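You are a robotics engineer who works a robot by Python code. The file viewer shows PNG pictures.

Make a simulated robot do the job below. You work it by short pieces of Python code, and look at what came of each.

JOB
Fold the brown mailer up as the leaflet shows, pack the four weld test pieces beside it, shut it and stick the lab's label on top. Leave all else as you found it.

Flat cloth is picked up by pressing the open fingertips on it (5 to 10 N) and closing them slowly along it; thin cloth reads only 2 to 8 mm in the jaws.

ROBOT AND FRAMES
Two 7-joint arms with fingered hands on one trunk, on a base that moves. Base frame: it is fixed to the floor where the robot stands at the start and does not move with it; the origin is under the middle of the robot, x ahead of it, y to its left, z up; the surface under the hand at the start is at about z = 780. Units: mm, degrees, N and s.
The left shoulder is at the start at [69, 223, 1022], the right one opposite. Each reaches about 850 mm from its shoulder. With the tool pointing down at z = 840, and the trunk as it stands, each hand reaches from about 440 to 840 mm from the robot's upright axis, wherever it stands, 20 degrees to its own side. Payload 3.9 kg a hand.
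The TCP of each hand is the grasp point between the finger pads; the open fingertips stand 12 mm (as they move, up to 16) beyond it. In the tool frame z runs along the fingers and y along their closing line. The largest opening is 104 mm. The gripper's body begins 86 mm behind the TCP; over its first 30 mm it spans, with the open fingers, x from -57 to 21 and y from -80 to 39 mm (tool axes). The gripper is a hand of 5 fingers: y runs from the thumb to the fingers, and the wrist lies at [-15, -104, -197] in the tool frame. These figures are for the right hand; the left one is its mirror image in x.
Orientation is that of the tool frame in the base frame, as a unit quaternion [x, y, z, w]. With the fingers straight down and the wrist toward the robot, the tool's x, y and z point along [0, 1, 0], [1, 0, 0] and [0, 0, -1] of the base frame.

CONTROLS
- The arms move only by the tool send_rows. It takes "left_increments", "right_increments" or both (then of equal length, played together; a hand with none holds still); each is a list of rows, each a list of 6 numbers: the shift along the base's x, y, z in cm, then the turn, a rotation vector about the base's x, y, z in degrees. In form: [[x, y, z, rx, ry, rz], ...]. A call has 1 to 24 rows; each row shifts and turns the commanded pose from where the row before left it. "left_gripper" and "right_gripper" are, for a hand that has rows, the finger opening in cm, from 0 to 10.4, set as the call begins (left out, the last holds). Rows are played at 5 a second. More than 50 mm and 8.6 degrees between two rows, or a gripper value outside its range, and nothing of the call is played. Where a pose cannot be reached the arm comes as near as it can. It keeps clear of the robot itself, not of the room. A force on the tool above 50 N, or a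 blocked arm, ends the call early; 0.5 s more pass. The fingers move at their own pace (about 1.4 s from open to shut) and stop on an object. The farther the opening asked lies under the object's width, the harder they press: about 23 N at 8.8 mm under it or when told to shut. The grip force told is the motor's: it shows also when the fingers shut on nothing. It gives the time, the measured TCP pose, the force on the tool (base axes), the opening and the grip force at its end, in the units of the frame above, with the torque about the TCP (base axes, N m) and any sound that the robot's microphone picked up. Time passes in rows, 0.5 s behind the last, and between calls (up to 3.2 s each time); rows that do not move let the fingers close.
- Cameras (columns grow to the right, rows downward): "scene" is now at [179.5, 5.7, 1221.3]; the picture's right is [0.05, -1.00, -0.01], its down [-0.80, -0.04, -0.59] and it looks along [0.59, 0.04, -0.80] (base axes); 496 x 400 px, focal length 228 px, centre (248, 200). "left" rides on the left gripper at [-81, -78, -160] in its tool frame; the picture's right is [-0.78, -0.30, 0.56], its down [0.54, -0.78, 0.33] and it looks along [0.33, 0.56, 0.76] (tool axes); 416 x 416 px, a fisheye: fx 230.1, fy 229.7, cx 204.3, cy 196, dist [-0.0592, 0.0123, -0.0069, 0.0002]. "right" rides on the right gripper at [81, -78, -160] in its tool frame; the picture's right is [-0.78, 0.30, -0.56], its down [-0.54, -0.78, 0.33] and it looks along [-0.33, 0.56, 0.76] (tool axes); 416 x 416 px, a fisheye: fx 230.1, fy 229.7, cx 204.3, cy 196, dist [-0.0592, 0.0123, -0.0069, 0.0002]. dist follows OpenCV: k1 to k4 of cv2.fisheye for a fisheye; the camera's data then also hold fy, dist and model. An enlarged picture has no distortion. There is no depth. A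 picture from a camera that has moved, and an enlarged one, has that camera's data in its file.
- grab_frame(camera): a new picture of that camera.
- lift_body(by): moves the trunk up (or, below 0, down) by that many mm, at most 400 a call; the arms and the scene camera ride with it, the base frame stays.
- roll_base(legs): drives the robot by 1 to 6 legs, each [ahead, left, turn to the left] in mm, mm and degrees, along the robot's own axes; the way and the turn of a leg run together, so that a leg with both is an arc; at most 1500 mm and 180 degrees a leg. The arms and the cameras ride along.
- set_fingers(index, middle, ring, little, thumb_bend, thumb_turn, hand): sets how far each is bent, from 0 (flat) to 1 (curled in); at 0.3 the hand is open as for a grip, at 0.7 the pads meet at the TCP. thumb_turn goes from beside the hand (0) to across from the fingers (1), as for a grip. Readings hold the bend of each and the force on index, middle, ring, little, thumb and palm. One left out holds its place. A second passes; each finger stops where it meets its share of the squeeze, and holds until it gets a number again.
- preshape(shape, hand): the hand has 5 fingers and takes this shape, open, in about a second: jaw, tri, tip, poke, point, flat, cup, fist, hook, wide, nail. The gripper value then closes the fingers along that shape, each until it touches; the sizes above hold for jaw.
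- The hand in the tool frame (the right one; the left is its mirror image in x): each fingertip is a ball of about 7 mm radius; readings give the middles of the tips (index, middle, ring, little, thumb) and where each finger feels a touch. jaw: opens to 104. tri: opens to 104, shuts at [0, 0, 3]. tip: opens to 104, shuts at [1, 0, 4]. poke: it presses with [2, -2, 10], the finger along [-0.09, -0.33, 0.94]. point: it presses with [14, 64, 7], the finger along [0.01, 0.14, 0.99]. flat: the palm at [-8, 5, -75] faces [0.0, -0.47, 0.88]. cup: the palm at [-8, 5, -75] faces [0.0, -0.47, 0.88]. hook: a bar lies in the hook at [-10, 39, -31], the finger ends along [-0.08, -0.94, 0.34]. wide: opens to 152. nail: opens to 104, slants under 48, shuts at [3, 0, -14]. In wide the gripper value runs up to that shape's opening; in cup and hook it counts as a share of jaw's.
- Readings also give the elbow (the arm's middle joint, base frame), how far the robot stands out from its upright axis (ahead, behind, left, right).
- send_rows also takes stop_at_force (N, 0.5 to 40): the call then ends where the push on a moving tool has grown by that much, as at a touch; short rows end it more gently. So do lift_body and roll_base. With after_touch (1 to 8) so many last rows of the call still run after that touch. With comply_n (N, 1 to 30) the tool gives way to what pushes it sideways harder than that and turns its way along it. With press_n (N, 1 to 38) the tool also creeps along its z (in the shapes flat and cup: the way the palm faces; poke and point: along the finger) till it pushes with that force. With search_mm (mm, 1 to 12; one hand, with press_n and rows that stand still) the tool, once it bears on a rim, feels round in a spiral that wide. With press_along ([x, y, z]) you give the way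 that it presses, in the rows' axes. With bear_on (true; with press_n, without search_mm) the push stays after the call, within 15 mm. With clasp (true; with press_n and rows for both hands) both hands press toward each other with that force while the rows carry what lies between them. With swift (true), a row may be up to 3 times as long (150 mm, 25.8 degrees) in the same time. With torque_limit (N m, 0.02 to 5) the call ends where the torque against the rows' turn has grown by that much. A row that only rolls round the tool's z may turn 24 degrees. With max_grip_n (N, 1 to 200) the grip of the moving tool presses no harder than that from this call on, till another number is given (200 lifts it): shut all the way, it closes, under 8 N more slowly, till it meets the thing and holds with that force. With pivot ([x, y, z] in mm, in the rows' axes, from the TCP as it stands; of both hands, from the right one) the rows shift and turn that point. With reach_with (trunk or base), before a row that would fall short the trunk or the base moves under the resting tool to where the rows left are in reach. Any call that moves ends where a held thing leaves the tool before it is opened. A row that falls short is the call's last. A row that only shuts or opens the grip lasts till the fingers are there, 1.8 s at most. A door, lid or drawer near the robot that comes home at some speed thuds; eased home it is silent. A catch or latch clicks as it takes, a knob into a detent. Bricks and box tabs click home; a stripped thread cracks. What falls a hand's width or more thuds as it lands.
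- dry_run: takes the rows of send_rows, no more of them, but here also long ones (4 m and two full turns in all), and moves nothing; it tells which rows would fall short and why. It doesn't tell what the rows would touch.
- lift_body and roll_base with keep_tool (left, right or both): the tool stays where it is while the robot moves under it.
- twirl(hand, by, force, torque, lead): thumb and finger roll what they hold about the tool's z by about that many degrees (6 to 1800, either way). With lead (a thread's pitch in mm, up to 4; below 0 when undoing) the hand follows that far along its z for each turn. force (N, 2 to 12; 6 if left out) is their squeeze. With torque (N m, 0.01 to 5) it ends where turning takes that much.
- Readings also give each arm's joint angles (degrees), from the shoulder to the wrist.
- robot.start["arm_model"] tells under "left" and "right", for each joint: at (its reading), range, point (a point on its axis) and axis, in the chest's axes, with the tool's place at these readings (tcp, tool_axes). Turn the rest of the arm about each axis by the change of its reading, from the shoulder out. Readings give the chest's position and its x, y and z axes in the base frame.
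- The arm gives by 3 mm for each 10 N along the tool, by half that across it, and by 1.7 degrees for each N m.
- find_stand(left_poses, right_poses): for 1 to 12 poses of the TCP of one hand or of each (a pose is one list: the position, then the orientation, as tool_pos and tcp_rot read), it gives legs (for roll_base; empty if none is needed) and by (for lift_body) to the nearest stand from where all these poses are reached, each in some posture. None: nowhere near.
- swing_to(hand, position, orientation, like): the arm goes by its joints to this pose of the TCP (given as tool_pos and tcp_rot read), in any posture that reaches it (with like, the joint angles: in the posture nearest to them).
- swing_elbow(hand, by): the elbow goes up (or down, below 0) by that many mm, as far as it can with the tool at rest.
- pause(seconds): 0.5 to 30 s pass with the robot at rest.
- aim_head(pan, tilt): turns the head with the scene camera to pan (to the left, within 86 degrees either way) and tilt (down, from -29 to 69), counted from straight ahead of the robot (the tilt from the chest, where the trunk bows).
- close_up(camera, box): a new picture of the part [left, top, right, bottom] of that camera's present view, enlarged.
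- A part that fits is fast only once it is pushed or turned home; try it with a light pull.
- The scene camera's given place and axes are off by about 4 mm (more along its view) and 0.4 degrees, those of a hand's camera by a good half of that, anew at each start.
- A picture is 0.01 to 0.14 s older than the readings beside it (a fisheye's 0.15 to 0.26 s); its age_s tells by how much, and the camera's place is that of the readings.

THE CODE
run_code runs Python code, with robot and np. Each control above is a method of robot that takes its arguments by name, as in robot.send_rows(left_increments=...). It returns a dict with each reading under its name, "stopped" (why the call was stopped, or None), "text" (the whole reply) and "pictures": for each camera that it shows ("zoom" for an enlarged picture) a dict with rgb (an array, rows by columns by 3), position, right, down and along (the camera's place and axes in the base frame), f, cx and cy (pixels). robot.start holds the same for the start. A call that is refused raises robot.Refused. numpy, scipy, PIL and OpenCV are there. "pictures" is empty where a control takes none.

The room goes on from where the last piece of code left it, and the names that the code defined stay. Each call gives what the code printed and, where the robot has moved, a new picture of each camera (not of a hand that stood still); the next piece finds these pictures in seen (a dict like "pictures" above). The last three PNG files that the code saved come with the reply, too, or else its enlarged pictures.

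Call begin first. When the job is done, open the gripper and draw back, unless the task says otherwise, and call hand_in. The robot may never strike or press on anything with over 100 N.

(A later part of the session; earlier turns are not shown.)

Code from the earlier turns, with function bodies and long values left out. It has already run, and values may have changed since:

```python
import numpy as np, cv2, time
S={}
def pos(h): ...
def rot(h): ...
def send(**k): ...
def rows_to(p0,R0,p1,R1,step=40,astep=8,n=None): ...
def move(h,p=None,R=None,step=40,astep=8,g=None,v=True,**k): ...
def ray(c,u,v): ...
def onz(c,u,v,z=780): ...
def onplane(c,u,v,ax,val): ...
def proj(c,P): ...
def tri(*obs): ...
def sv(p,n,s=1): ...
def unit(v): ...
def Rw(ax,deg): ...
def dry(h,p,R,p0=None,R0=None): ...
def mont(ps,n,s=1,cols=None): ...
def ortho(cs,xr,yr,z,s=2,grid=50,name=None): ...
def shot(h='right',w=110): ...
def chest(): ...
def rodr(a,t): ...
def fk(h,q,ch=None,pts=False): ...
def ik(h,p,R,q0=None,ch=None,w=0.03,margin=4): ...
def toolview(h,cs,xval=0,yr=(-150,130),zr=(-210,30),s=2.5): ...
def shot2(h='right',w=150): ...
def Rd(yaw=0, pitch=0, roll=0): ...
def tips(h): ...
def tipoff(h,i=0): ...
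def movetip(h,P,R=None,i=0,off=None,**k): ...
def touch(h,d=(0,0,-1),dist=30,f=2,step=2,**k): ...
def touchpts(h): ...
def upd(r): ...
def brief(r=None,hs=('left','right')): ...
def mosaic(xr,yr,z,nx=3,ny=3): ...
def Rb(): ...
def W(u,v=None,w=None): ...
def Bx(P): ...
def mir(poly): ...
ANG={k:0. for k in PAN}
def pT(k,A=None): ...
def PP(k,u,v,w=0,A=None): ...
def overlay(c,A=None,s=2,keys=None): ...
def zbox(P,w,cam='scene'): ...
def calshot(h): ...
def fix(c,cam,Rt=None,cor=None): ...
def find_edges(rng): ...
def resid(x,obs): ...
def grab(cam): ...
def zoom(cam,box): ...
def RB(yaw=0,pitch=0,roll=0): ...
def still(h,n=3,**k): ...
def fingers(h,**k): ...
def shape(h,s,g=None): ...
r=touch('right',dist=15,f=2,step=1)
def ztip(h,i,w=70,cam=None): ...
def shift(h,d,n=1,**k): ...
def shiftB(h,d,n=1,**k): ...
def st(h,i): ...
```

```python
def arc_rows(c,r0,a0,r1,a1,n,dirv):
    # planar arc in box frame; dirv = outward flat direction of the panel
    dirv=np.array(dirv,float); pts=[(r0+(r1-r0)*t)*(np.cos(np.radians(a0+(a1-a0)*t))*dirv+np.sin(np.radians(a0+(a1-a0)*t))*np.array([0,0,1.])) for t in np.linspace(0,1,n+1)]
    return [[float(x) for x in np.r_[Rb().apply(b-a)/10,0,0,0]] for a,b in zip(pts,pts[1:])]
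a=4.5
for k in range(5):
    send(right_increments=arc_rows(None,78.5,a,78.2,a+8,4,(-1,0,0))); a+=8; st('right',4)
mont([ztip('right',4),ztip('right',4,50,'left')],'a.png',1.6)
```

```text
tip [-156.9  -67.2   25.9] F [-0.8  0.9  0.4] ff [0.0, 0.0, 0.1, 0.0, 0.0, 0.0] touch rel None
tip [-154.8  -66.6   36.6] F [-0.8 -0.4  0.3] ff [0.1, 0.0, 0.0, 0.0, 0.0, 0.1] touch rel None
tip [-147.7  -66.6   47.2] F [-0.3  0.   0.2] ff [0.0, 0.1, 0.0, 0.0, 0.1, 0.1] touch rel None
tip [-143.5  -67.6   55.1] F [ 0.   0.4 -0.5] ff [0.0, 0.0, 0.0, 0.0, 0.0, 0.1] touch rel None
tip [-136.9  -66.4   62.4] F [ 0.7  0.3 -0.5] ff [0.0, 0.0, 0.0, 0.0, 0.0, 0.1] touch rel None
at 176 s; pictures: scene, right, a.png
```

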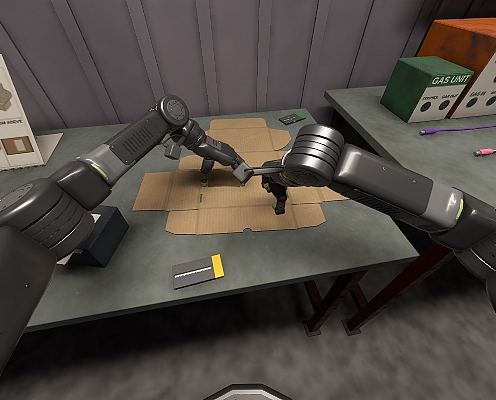

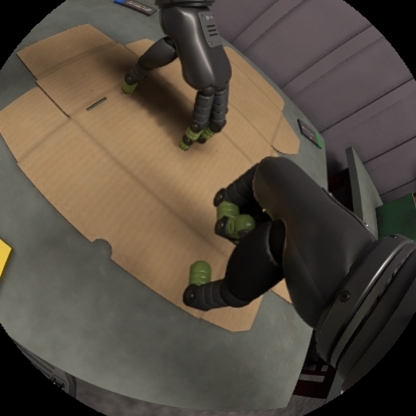

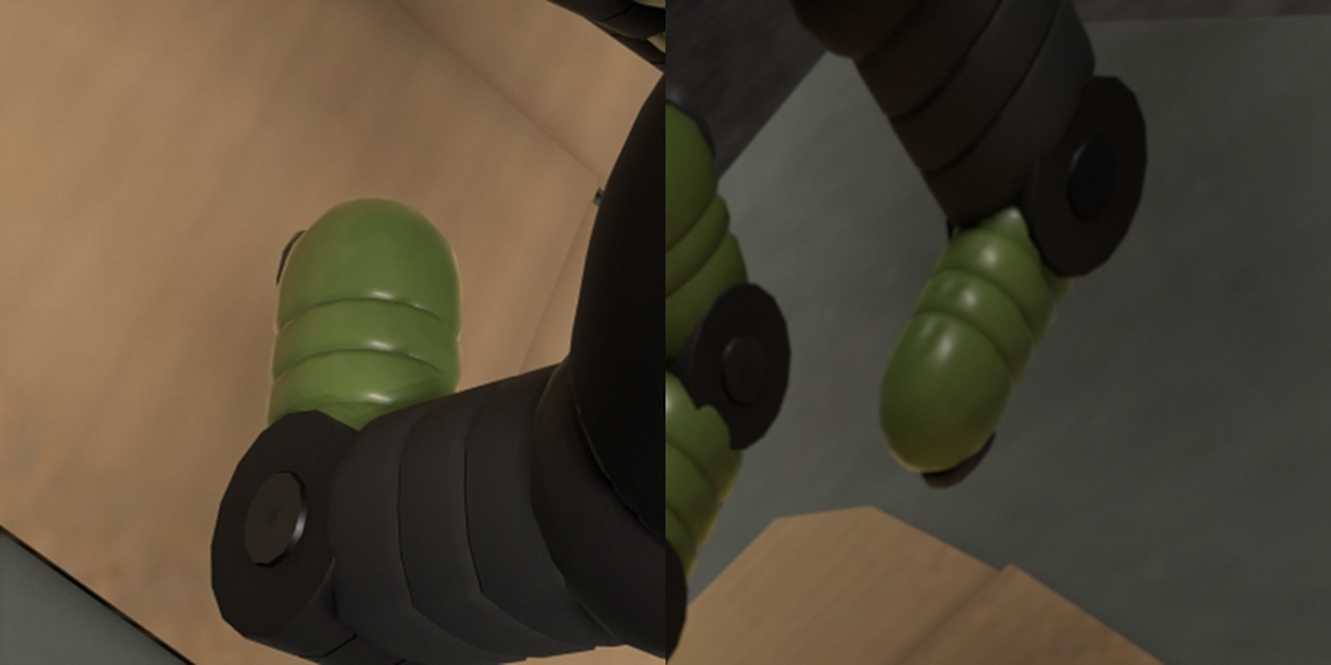

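```python
r=still('left',6,press_n=25,bear_on=True); brief(r,('left',))
movetip('right',W(-178,-60,62),RB(3),i=4,v=False)
movetip('right',W(-174,-60,12),RB(3),i=4,v=False)
r=touch('right',dist=15,f=2,step=1)
still('right',4,press_n=3); st('right',4)
shiftB('right',[9,0,0],6,press_n=3); st('right',4)
def dirB(v): return [float(x) for x in Rb().apply(unit(v))]
still('right',5,press_n=11,press_along=dirB([1,0,0])); st('right',4)
a=0
for k in range(4):
    da=4
    send(right_increments=arc_rows(None,80,a,80,a+da,4,(-1,0,0)),press_n=11,press_along=dirB([np.cos(np.radians(a+da/2)),0,-np.sin(np.radians(a+da/2))])); a+=da; st('right',4)
    if S['right_finger forces'][4]<3: break
mont([ztip('right',4),ztip('right',4,50,'left')],'a.png',1.6)
```

```text
left pos [699.4 185.5 792.1] tip [696.2 133.7 788.9] F [-0.4, 0.4, 23.5] gap 86.4 ff [0.0, 12.7, 0.0, 0.0, 12.0, 0.0] J [92, 14, -70, 43, 104, -75, -64] touch [None, array([711. , 133.4, 781.7]), None, None, array([693.2, 246.1, 782.5])]
tip [-176.5  -62.1    4.2] F [-0.2 -0.2  3.2] ff [0.0, 0.0, 0.0, 0.1, 3.4, 0.0] touch rel [ 7.2 -3.1 -6.9]
tip [-167.1  -60.9    5.8] F [-1.1  0.1  3.6] ff [0.0, 0.0, 0.0, 0.1, 3.5, 0.0] touch rel [ 5.6 -3.3 -7.9]
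tip [-162.4  -62.2    6.1] F [-5.6 -0.   2.9] ff [0.1, 0.0, 0.0, 0.0, 8.6, 0.0] touch rel [ 4.5 -1.6 -7.3]
tip [-160.6  -63.1    6.2] F [-8.6 -1.1 -1.2] ff [0.1, 0.0, 0.1, 0.0, 10.0, 0.0] touch rel [ 5.3 -0.3 -6.6]
tip [-160.   -62.2   12.1] F [-8.6 -2.3  0.3] ff [0.0, 0.1, 0.1, 0.1, 11.5, 0.0] touch rel [ 3.2 -1.  -6.9]
tip [-158.3  -64.6   17.3] F [-9.  -4.  -0.8] ff [0.0, 0.1, 0.1, 0.1, 11.2, 0.1] touch rel [ 4.4 -0.1 -7.1]
tip [-155.2  -63.5   21.1] F [-8.7 -1.9 -1.6] ff [0.1, 0.0, 0.0, 0.0, 8.8, 0.0] touch rel [ 4.3 -2.5 -8.4]
at 190 s; pictures: scene, right, a.png
```

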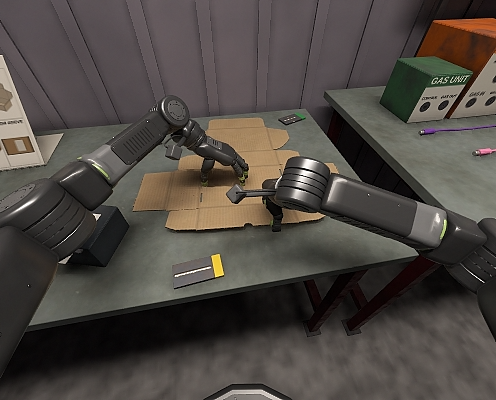

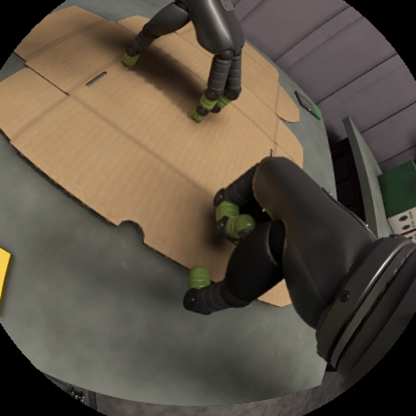

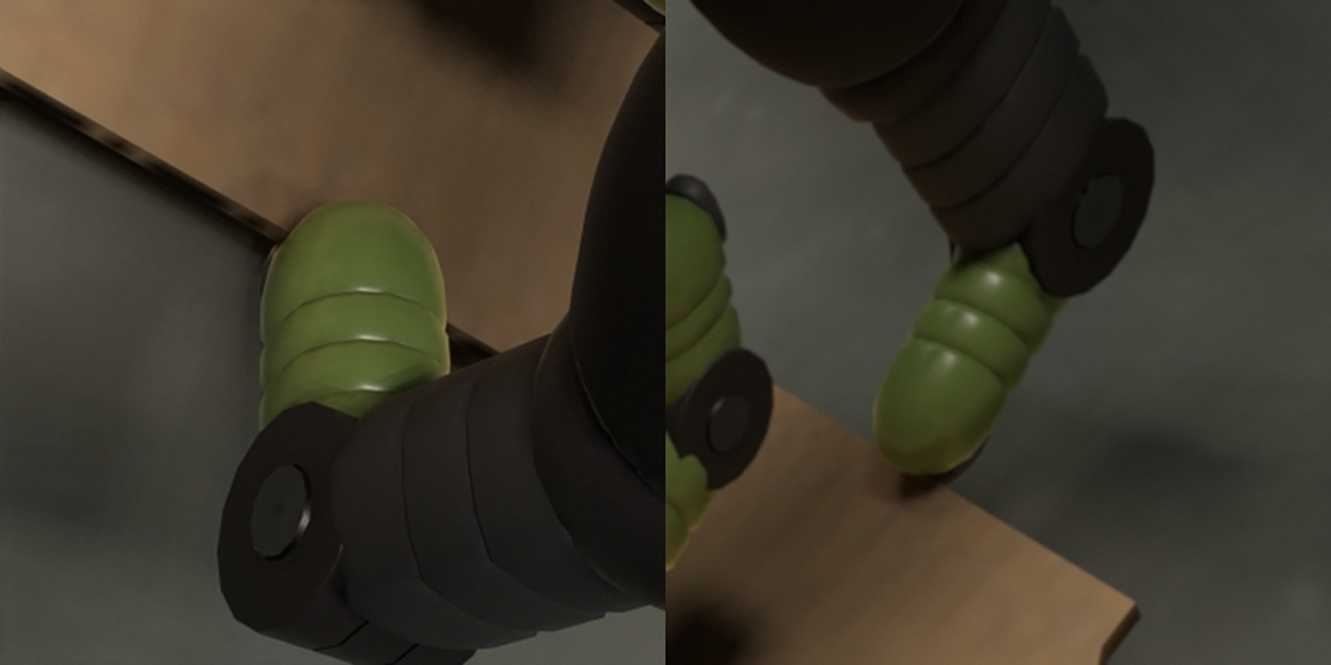

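```python
a=11
for k in range(6):
    da=6
    send(right_increments=arc_rows(None,80,a,80,a+da,4,(-1,0,0)),press_n=9,press_along=dirB([np.cos(np.radians(a+da/2)),0,-np.sin(np.radians(a+da/2))])); a+=da; st('right',4)
    if S['right_finger forces'][4]<3: break
ANG['F']=a
mont([ztip('right',4),ztip('right',4,50,'left')],'a.png',1.6)
mont([overlay(zbox(W(0,0,0),200)),overlay(grab('left'))],'b.png')
```

```text
tip [-145.9  -63.    31.7] F [-0.7  0.1 -0.5] ff [0.1, 0.1, 0.1, 0.0, 0.1, 0.0] touch rel None
at 192 s; pictures: scene, right, a.png, b.png
```

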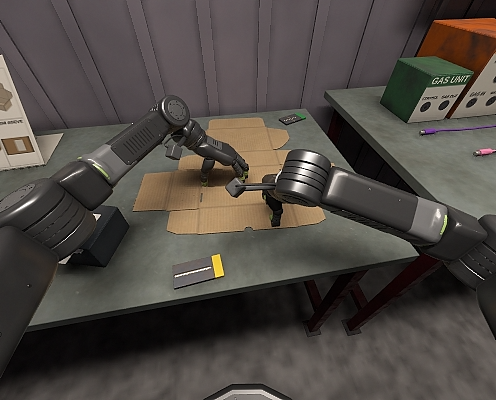

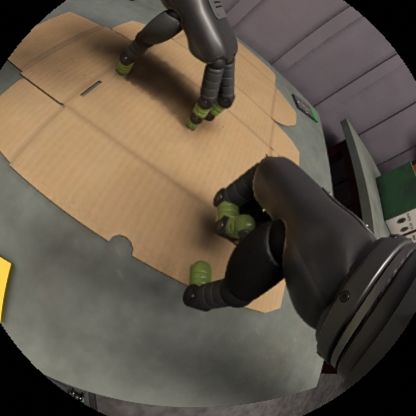

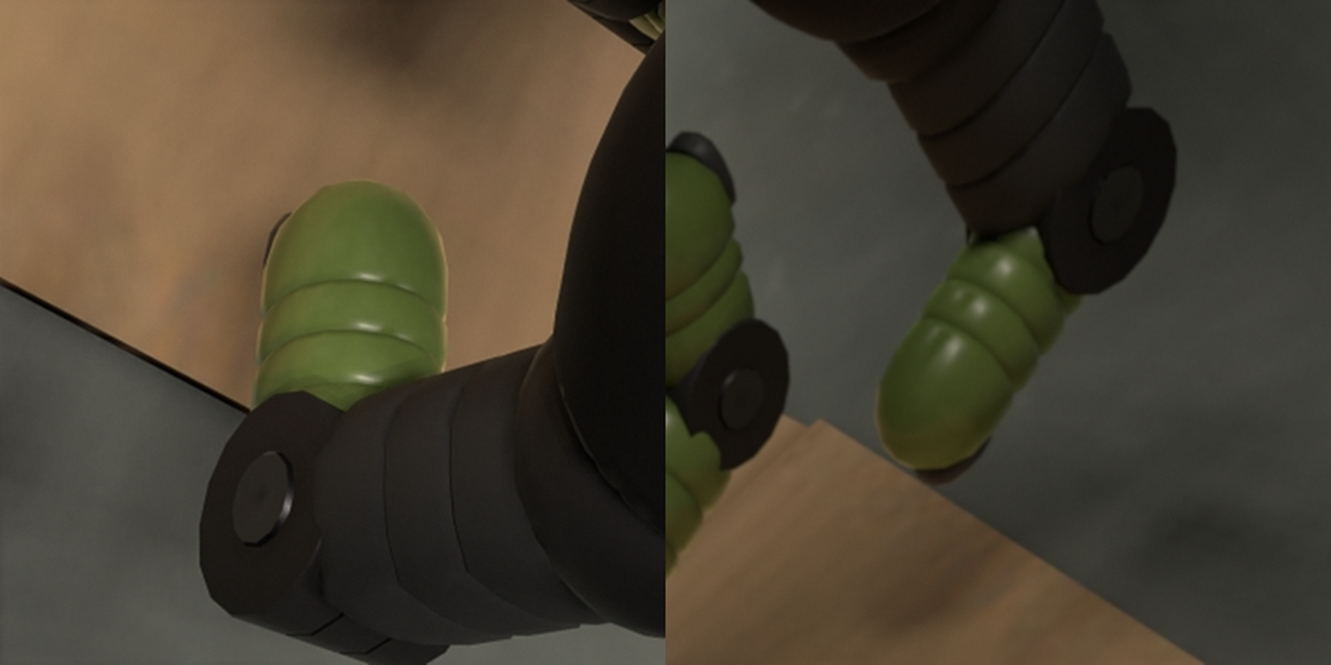

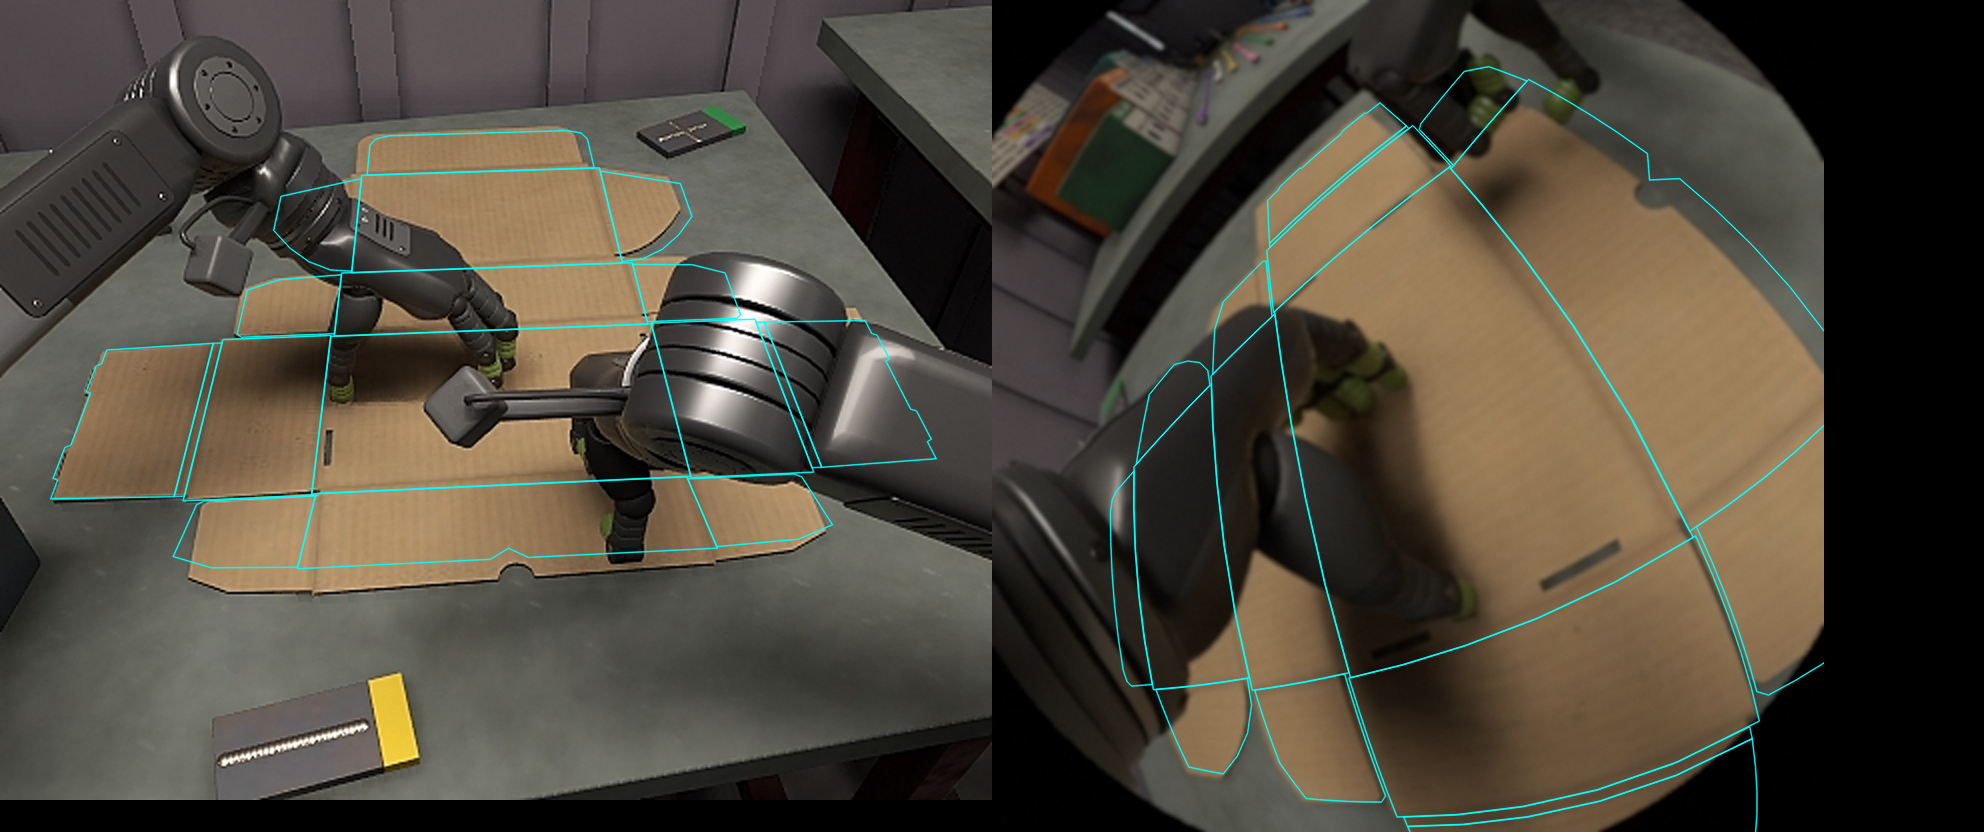

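```python
ANG['F']=0
move('right',pos('right')+[0,0,60],v=False); move('right',[500,-150,930],Rd(30),v=False)
move('left',pos('left')+[0,0,80],v=False); move('left',[600,480,1000],Rd(-45),v=False)
M=mosaic((380,520),(150,320),790,1,1)
a=ortho(M,(380,500),(150,310),790,5,10)
b=ortho(M,(380,500),(150,310),780.5,5,10)
mont([a,b],'a.png')
mont([M[1]],'b.png',2)
```

```text
at 198 s; pictures: scene, right, left, a.png, b.png
```

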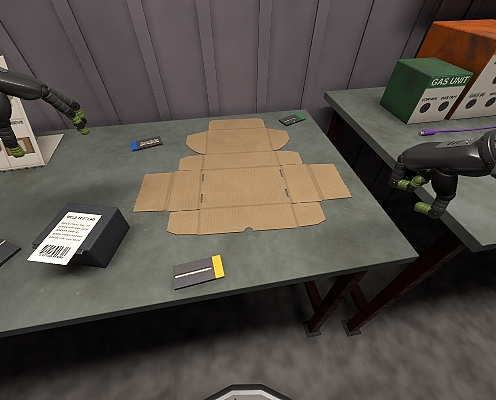

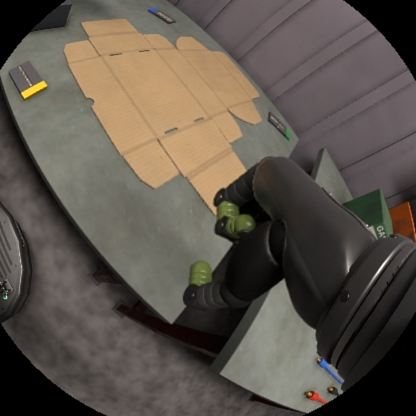

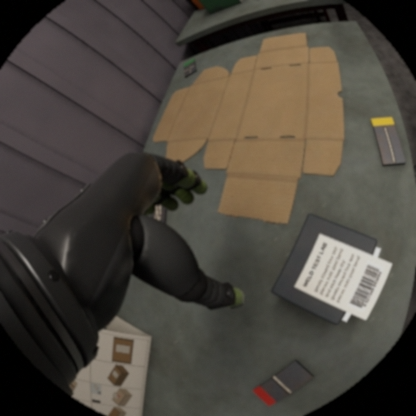

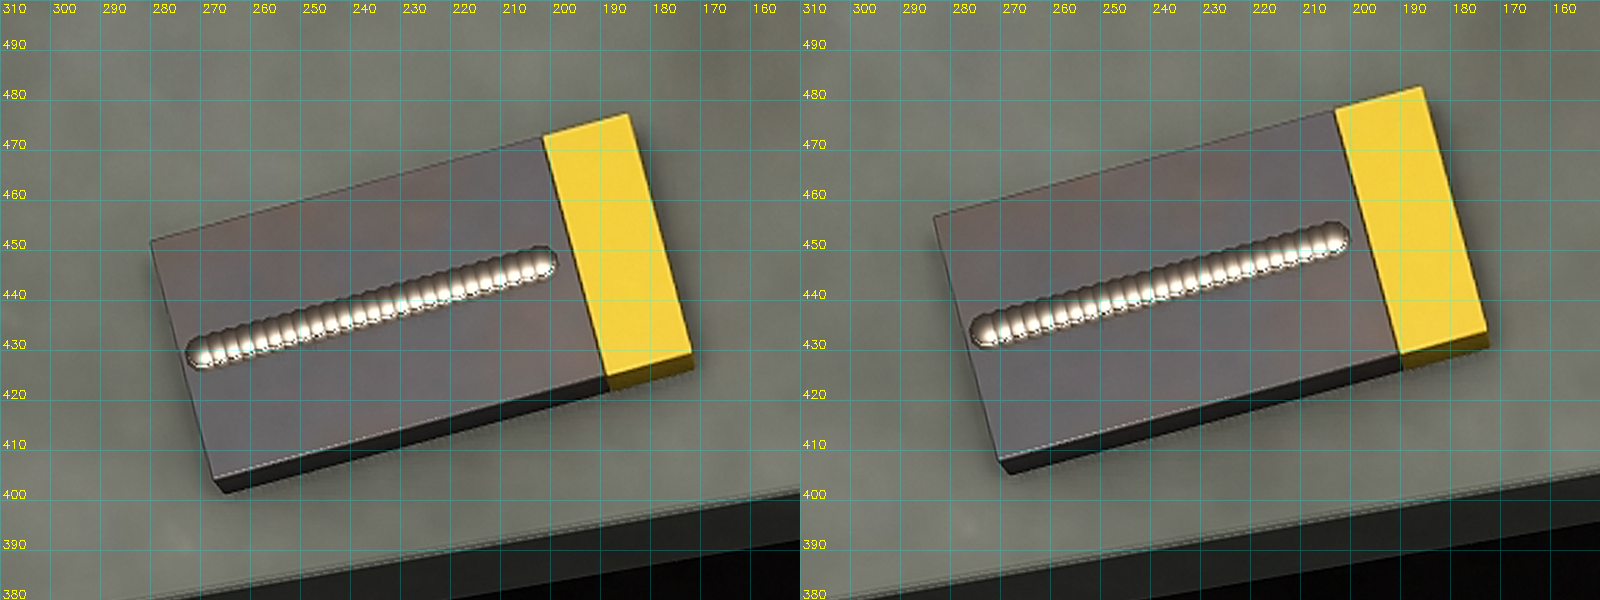

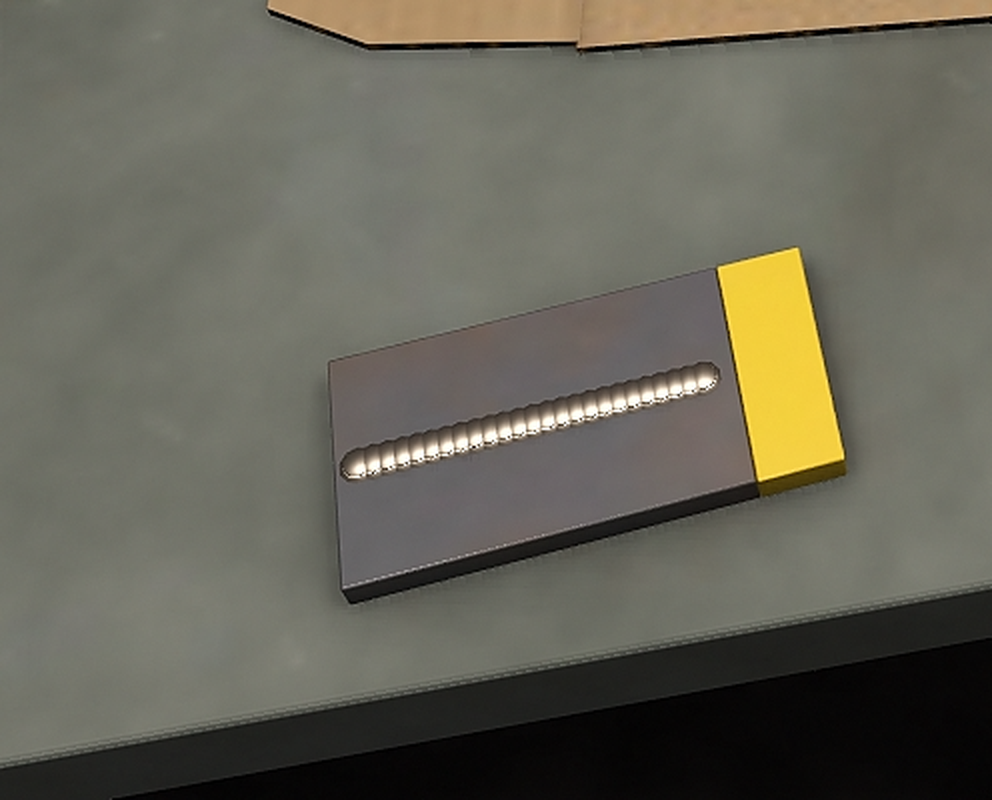

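```python
r=upd(robot.roll_base(legs=[[-110,0,0]])); print(S['robot x, y, heading'])
print(ik('left',[441.7,226.3,792],Rd(15)),ik('left',[441.7,226.3,900],Rd(15)))
shape('left','jaw',7.5)
move('left',[441.7,226.3,990],Rd(15),v=False)
move('left',[441.7,226.3,830],Rd(15))
print(S['left_fingertips'])
mont([zbox([441.7,226.3,790],90),zbox([441.7,226.3,790],200,'left')],'a.png',1.6)
```

```text
[-66.7, 127.6, 0.0]
(array([  78.4,   30.3,  -70.3,  116.1,   36.4, -105.1,   85. ]), 0.0) (array([  95.9,   29.9,  -69.5,  115. ,   53.7, -110. ,   86.4]), 0.0)
left pos [441.2 225.9 829.3] tip [485.8 230.9 824.9] F [0.3, 0.8, 0.0] gap 74.4 ff [0.0, 0.0, 0.0, 0.1, 0.0, 0.0] J [107, 33, -95, 117, 56, -92, 100] touch None
[[-6.7, 44.4, 4.3], [11.2, 45.2, 4.1], [26.5, 44.3, 0.0], [42.4, 46.1, -14.8], [0.2, -44.8, 2.4]]
at 208 s; pictures: scene, right, left, a.png
```

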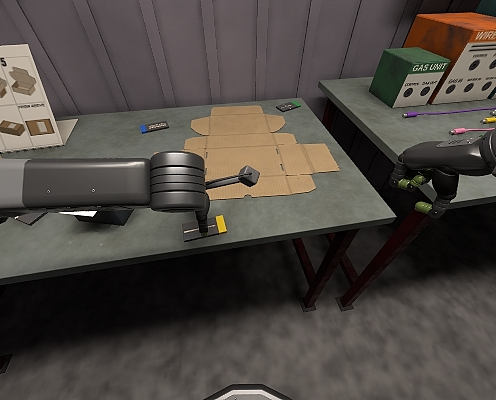

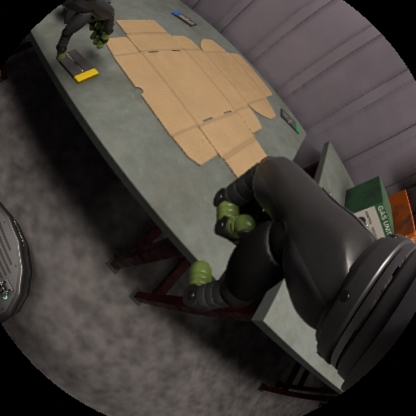

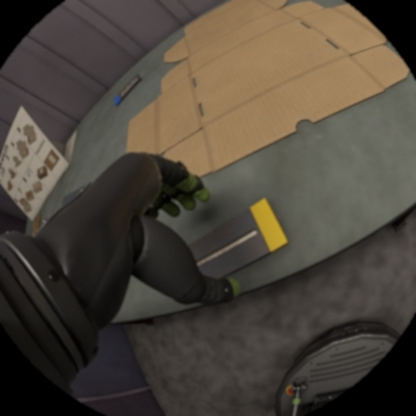

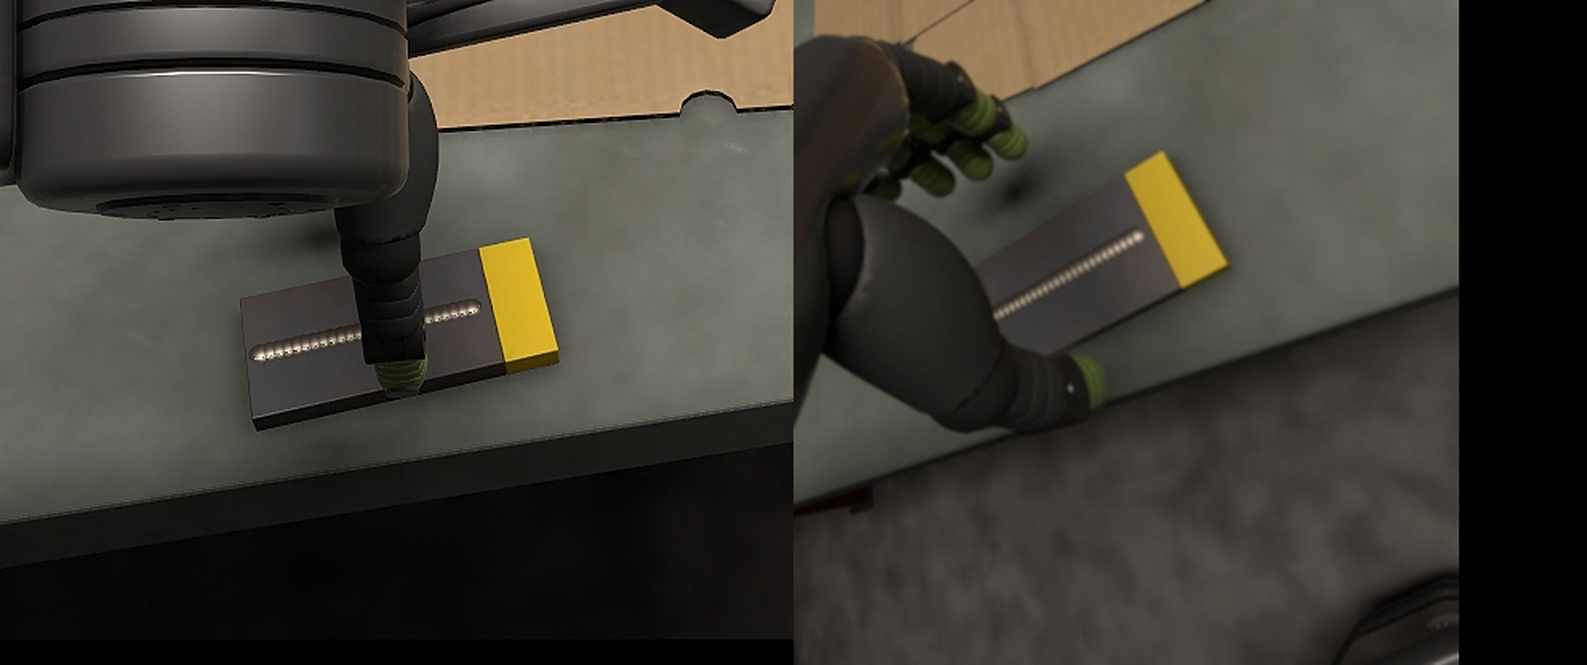

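```python
shape('left','tri',6.4); print(S['left_fingertips'])
move('left',[441.7,226.3,800],Rd(15),v=False)
r=touch('left',dist=14,f=2.5,step=1); brief(r,('left',))
r=still('left',8,left_gripper=3.5,max_grip_n=20); brief(r,('left',)); print(S['left_fingertips'],S['left_gripper_force'])
r=shift('left',[0,0,16],4); brief(r,('left',))
mont([zbox([441.7,226.3,800],70),zbox([441.7,226.3,800],160,'left'),zbox([441.7,226.3,800],70,'right')],'a.png',1.4)
```

```text
[[-8.8, 39.0, 3.9], [9.0, 39.0, 4.1], [24.7, -7.2, -54.6], [37.5, -8.5, -62.2], [-0.1, -39.5, 2.7]]
  | stopped in row 11 (left hand): the force on the tool changed by as much as was asked; the commanded pose now lies on the row's line, as far along as the tool got
left pos [442.1 225.9 791.3] tip [482.  227.5 787.4] F [0.1, 0.4, 2.4] gap 64.1 ff [0.1, 1.8, 0.0, 0.1, 0.1, 0.0] J [103, 33, -97, 117, 51, -90, 101] touch [None, array([476.7, 247.2, 778.8]), None, None, None]
left pos [441.8 226.1 791. ] tip [471.7 225.1 787.4] F [0.8, 0.0, 0.9] gap 42.5 ff [9.8, 8.7, 0.0, 0.0, 19.4, 0.0] J [103, 33, -97, 117, 51, -90, 101] touch [array([468.4, 224.8, 786.9]), array([463.8, 241.3, 787.4]), None, None, array([416.3, 219.6, 787.3])]
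[[-8.7, 28.6, 3.7], [8.5, 29.5, 4.5], [26.5, -4.6, -64.5], [37.4, -5.6, -69.7], [0.3, -29.8, 3.1]] 18.8
left pos [443.  227.  806.8] tip [467.2 225.2 803.2] F [-0.6, -0.1, -0.3] gap 34.2 ff [0.0, 0.1, 0.0, 0.0, 0.0, 0.0] J [104, 33, -96, 117, 52, -91, 100] touch None
at 218 s; pictures: scene, left
```

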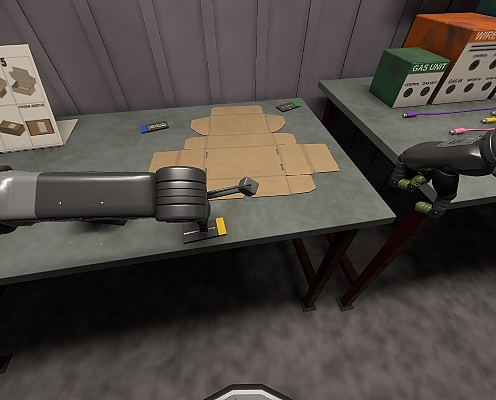

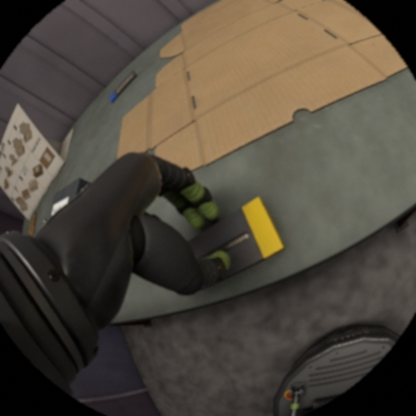

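```python
still('left',4,left_gripper=6.4)
shift('left',[0,0,25],2)
z1=zbox([441.7,226.3,790],60); z2=zbox([441.7,206.3,790],110,'left'); z3=zbox([441.7,226.3,790],70,'right')
mont([z1,z2,z3],'a.png',1.3)
sv(z1,'b.png',2)
```

```text
at 220 s; pictures: scene, left, a.png, b.png
```

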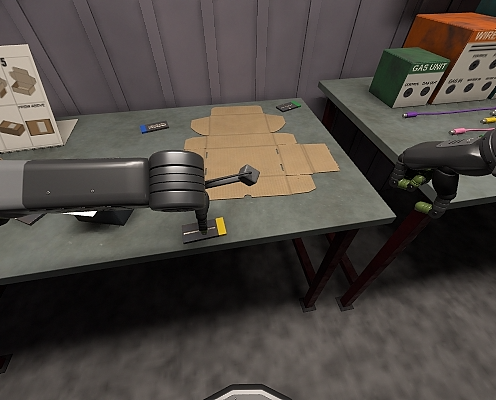

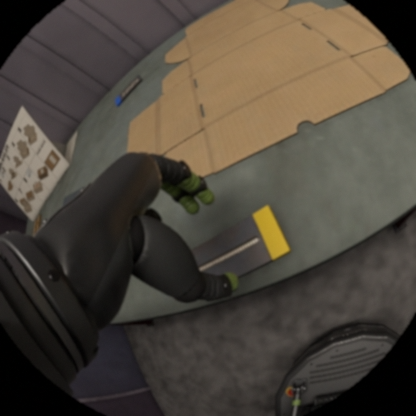

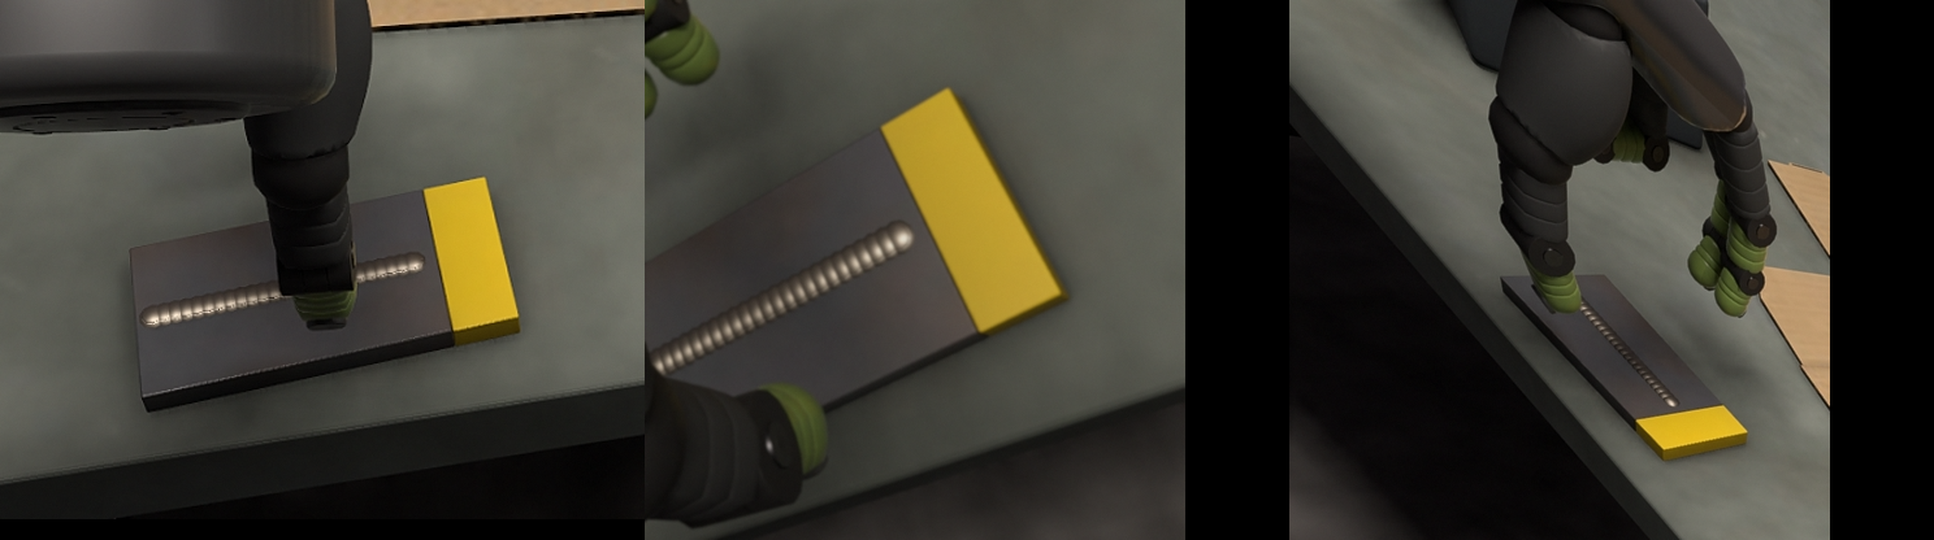

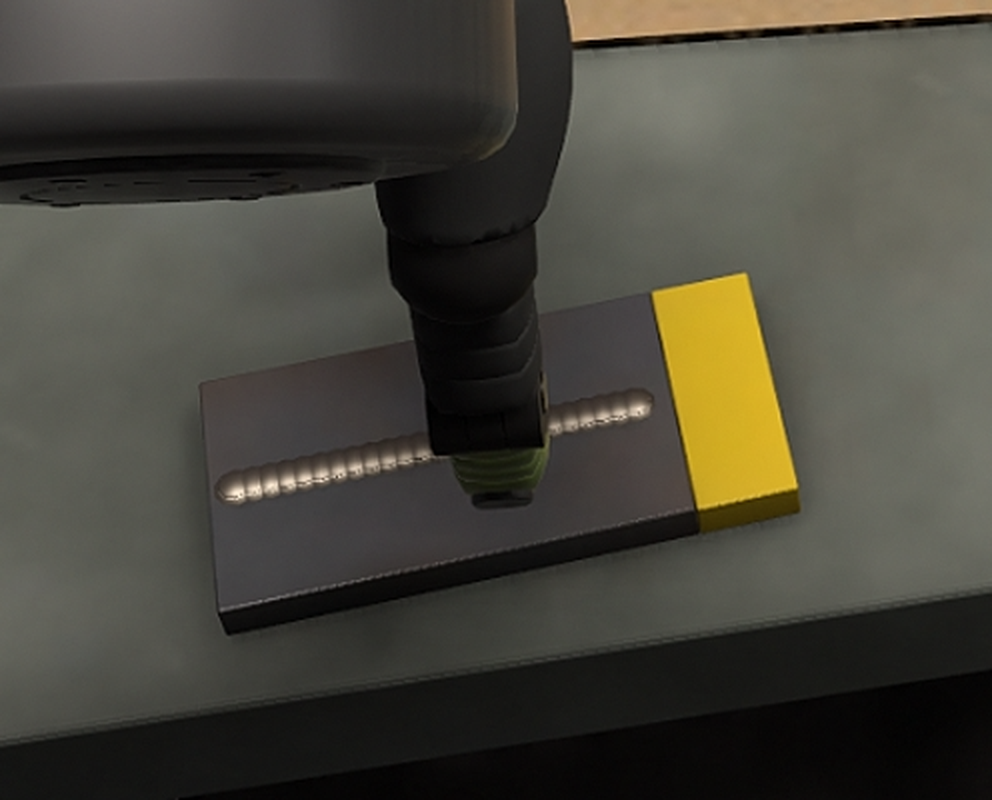

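```python
def rect(c,uv4,z):
    P=np.array([onz(c,u,v,z) for u,v in uv4]); ctr=P.mean(0)
    d=(P[1]-P[0]+P[2]-P[3]); e=(P[3]-P[0]+P[2]-P[1])
    print('ctr',ctr.round(1),'len01',np.linalg.norm(d)/2,'len03',np.linalg.norm(e)/2,'dir01',np.degrees(np.arctan2(d[1],d[0])),'dir03',np.degrees(np.arctan2(e[1],e[0])))
    return ctr
ctr=rect(z1,np.array([(219,611),(200,383),(746,273),(798,488)])/2-.25,787.5)
shape('left','nail',6.0); print(S['left_fingertips'])
still('left',4,left_gripper=5.0); print(S['left_fingertips'])
still('left',4,left_gripper=6.0); print(S['left_fingertips'])
```

```text
ctr [436.2 226.4 787.5] len01 49.642603032889646 len03 99.64013411913993 dir01 14.238226057588873 dir03 -75.9903881050364
[[-0.6, 37.1, -4.9], [9.0, -4.2, -47.0], [25.8, -6.5, -54.2], [35.4, -8.2, -62.6], [-0.6, -38.0, -6.0]]
[[-1.2, 31.3, -12.9], [8.5, -4.1, -48.2], [25.8, -6.5, -54.2], [35.4, -8.2, -62.6], [-1.1, -32.4, -12.1]]
[[0.1, 37.4, -5.9], [9.4, -4.3, -47.5], [25.8, -6.5, -54.2], [35.4, -8.2, -62.6], [0.0, -37.4, -5.6]]
at 226 s; pictures: scene, left
```

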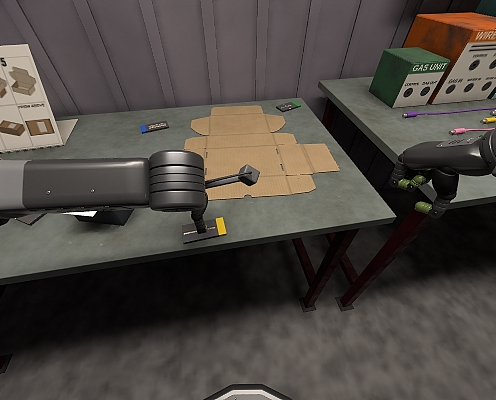

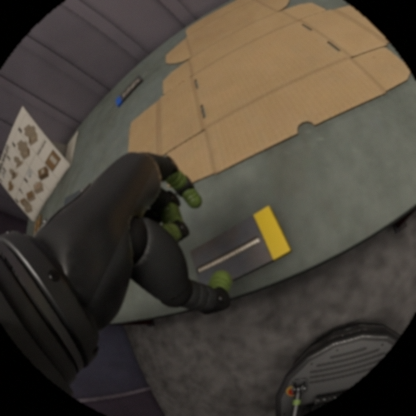

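```python
still('left',3,left_gripper=5.7)
def mid(h): return (tipoff(h,0)+tipoff(h,4))/2
movetip('left',[436.2,226.4,798],Rd(14.2),off=mid('left'),v=False)
r=touch('left',dist=14,f=2.5,step=1); brief(r,('left',)); print(tips('left')[[0,4]].round(1))
r=still('left',4,press_n=4); brief(r,('left',))
r=still('left',3,left_gripper=5.2,max_grip_n=10); r=still('left',4,press_n=4); brief(r,('left',)); print(tips('left')[[0,4]].round(1))
r=still('left',6,left_gripper=4.0,max_grip_n=12,press_n=4); brief(r,('left',)); print(tips('left')[[0,4]].round(1))
mont([zbox([436,226.3,790],60),zbox([436,226.3,790],110,'left'),zbox([436,226.3,790],50,'right')],'a.png',1.3)
```

```text
| stopped in row 14 (left hand): the force on the tool changed by as much as was asked; the commanded pose now lies on the row's line, as far along as the tool got
left pos [437.7 226.3 780.9] tip [471.2 235.4 788.3] F [0.0, 0.3, 0.5] gap 56.5 ff [0.0, 0.0, 0.1, 0.1, 0.6, 0.0] J [102, 33, -98, 118, 50, -90, 102] touch [None, None, None, None, array([403.3, 221.4, 780.2])]
[[471.2 235.4 788.3]
 [402.6 217.4 788.9]]
left pos [437.4 226.1 781.4] tip [470.9 235.2 789. ] F [0.7, -0.5, 4.7] gap 56.6 ff [3.2, 0.0, 0.0, 0.0, 1.3, 0.0] J [102, 33, -98, 118, 50, -90, 102] touch [array([471.5, 231.5, 781.5]), None, None, None, array([403.9, 220.9, 780.8])]
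left pos [436.2 225.7 777.9] tip [465.9 232.5 788.5] F [-0.7, -0.4, 2.9] gap 52.4 ff [2.5, 0.0, 0.0, 0.0, 3.1, 0.1] J [101, 33, -98, 118, 49, -90, 102] touch [array([463.8, 230.2, 783.1]), None, None, None, array([408.9, 221. , 783.8])]
[[465.9 232.5 788.5]
 [405.1 218.4 789.6]]
left pos [437.  226.1 774.3] tip [464.6 232.2 786.6] F [0.8, -0.3, 4.6] gap 50.7 ff [11.8, 0.0, 0.1, 0.0, 10.3, 0.0] J [101, 33, -98, 118, 49, -90, 102] touch [array([462.2, 230.2, 784. ]), None, None, None, array([411.4, 219.7, 786. ])]
[[464.6 232.2 786.6]
 [407.6 217.4 786.8]]
at 237 s; pictures: scene, left, a.png
```

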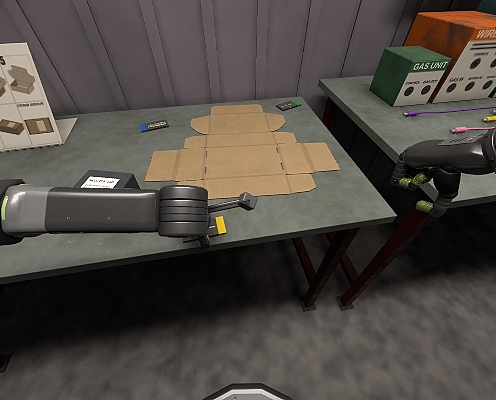

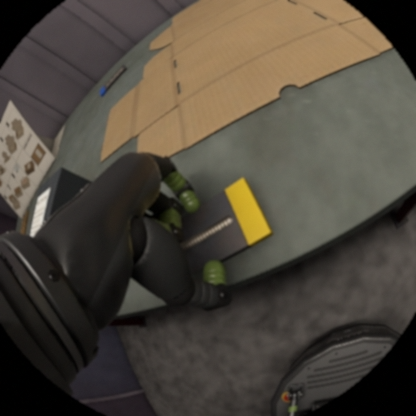

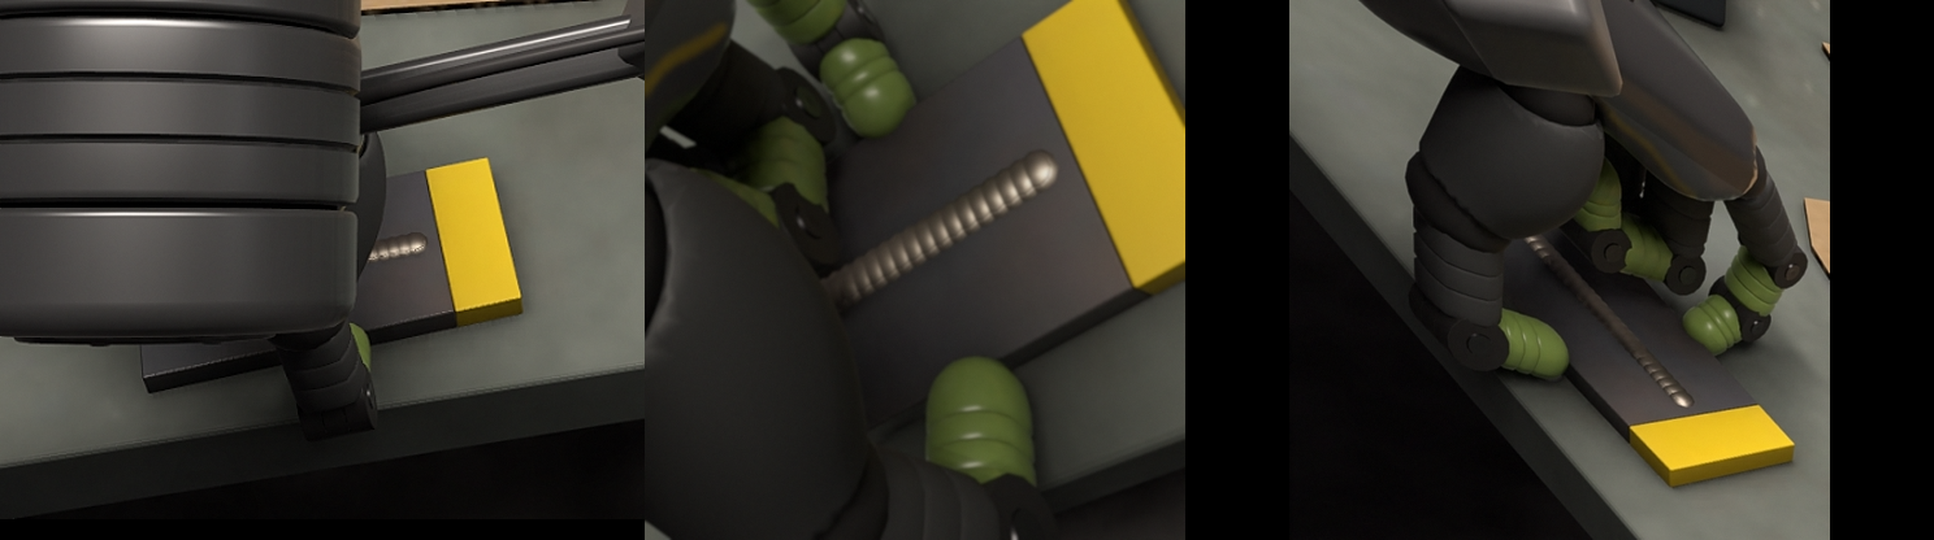

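```python
r=shift('left',[0,0,12],4); brief(r,('left',))
r=upd(robot.pause(seconds=2)); brief(r,('left',))
mont([zbox([436,226.3,800],60),zbox([436,226.3,800],110,'left'),zbox([436,226.3,800],50,'right')],'a.png',1.3)
```

```text
left pos [435.9 227.  784.6] tip [464.  233.1 795.7] F [0.2, 0.2, -2.2] gap 51.2 ff [7.9, 0.1, 0.0, 0.0, 7.5, 0.0] J [102, 33, -97, 118, 50, -90, 102] touch [array([460.3, 232.5, 795.1]), None, None, None, array([411.6, 219.7, 796.8])]
left pos [436.  227.  784.4] tip [464.  233.5 796.7] F [-0.7, 0.7, -2.7] gap 51.0 ff [8.5, 0.0, 0.0, 0.0, 8.1, 0.0] J [102, 33, -97, 118, 50, -90, 102] touch [array([460.7, 232.6, 796.4]), None, None, None, array([411.7, 222.6, 796.7])]
at 240 s; pictures: scene, left, a.png
```

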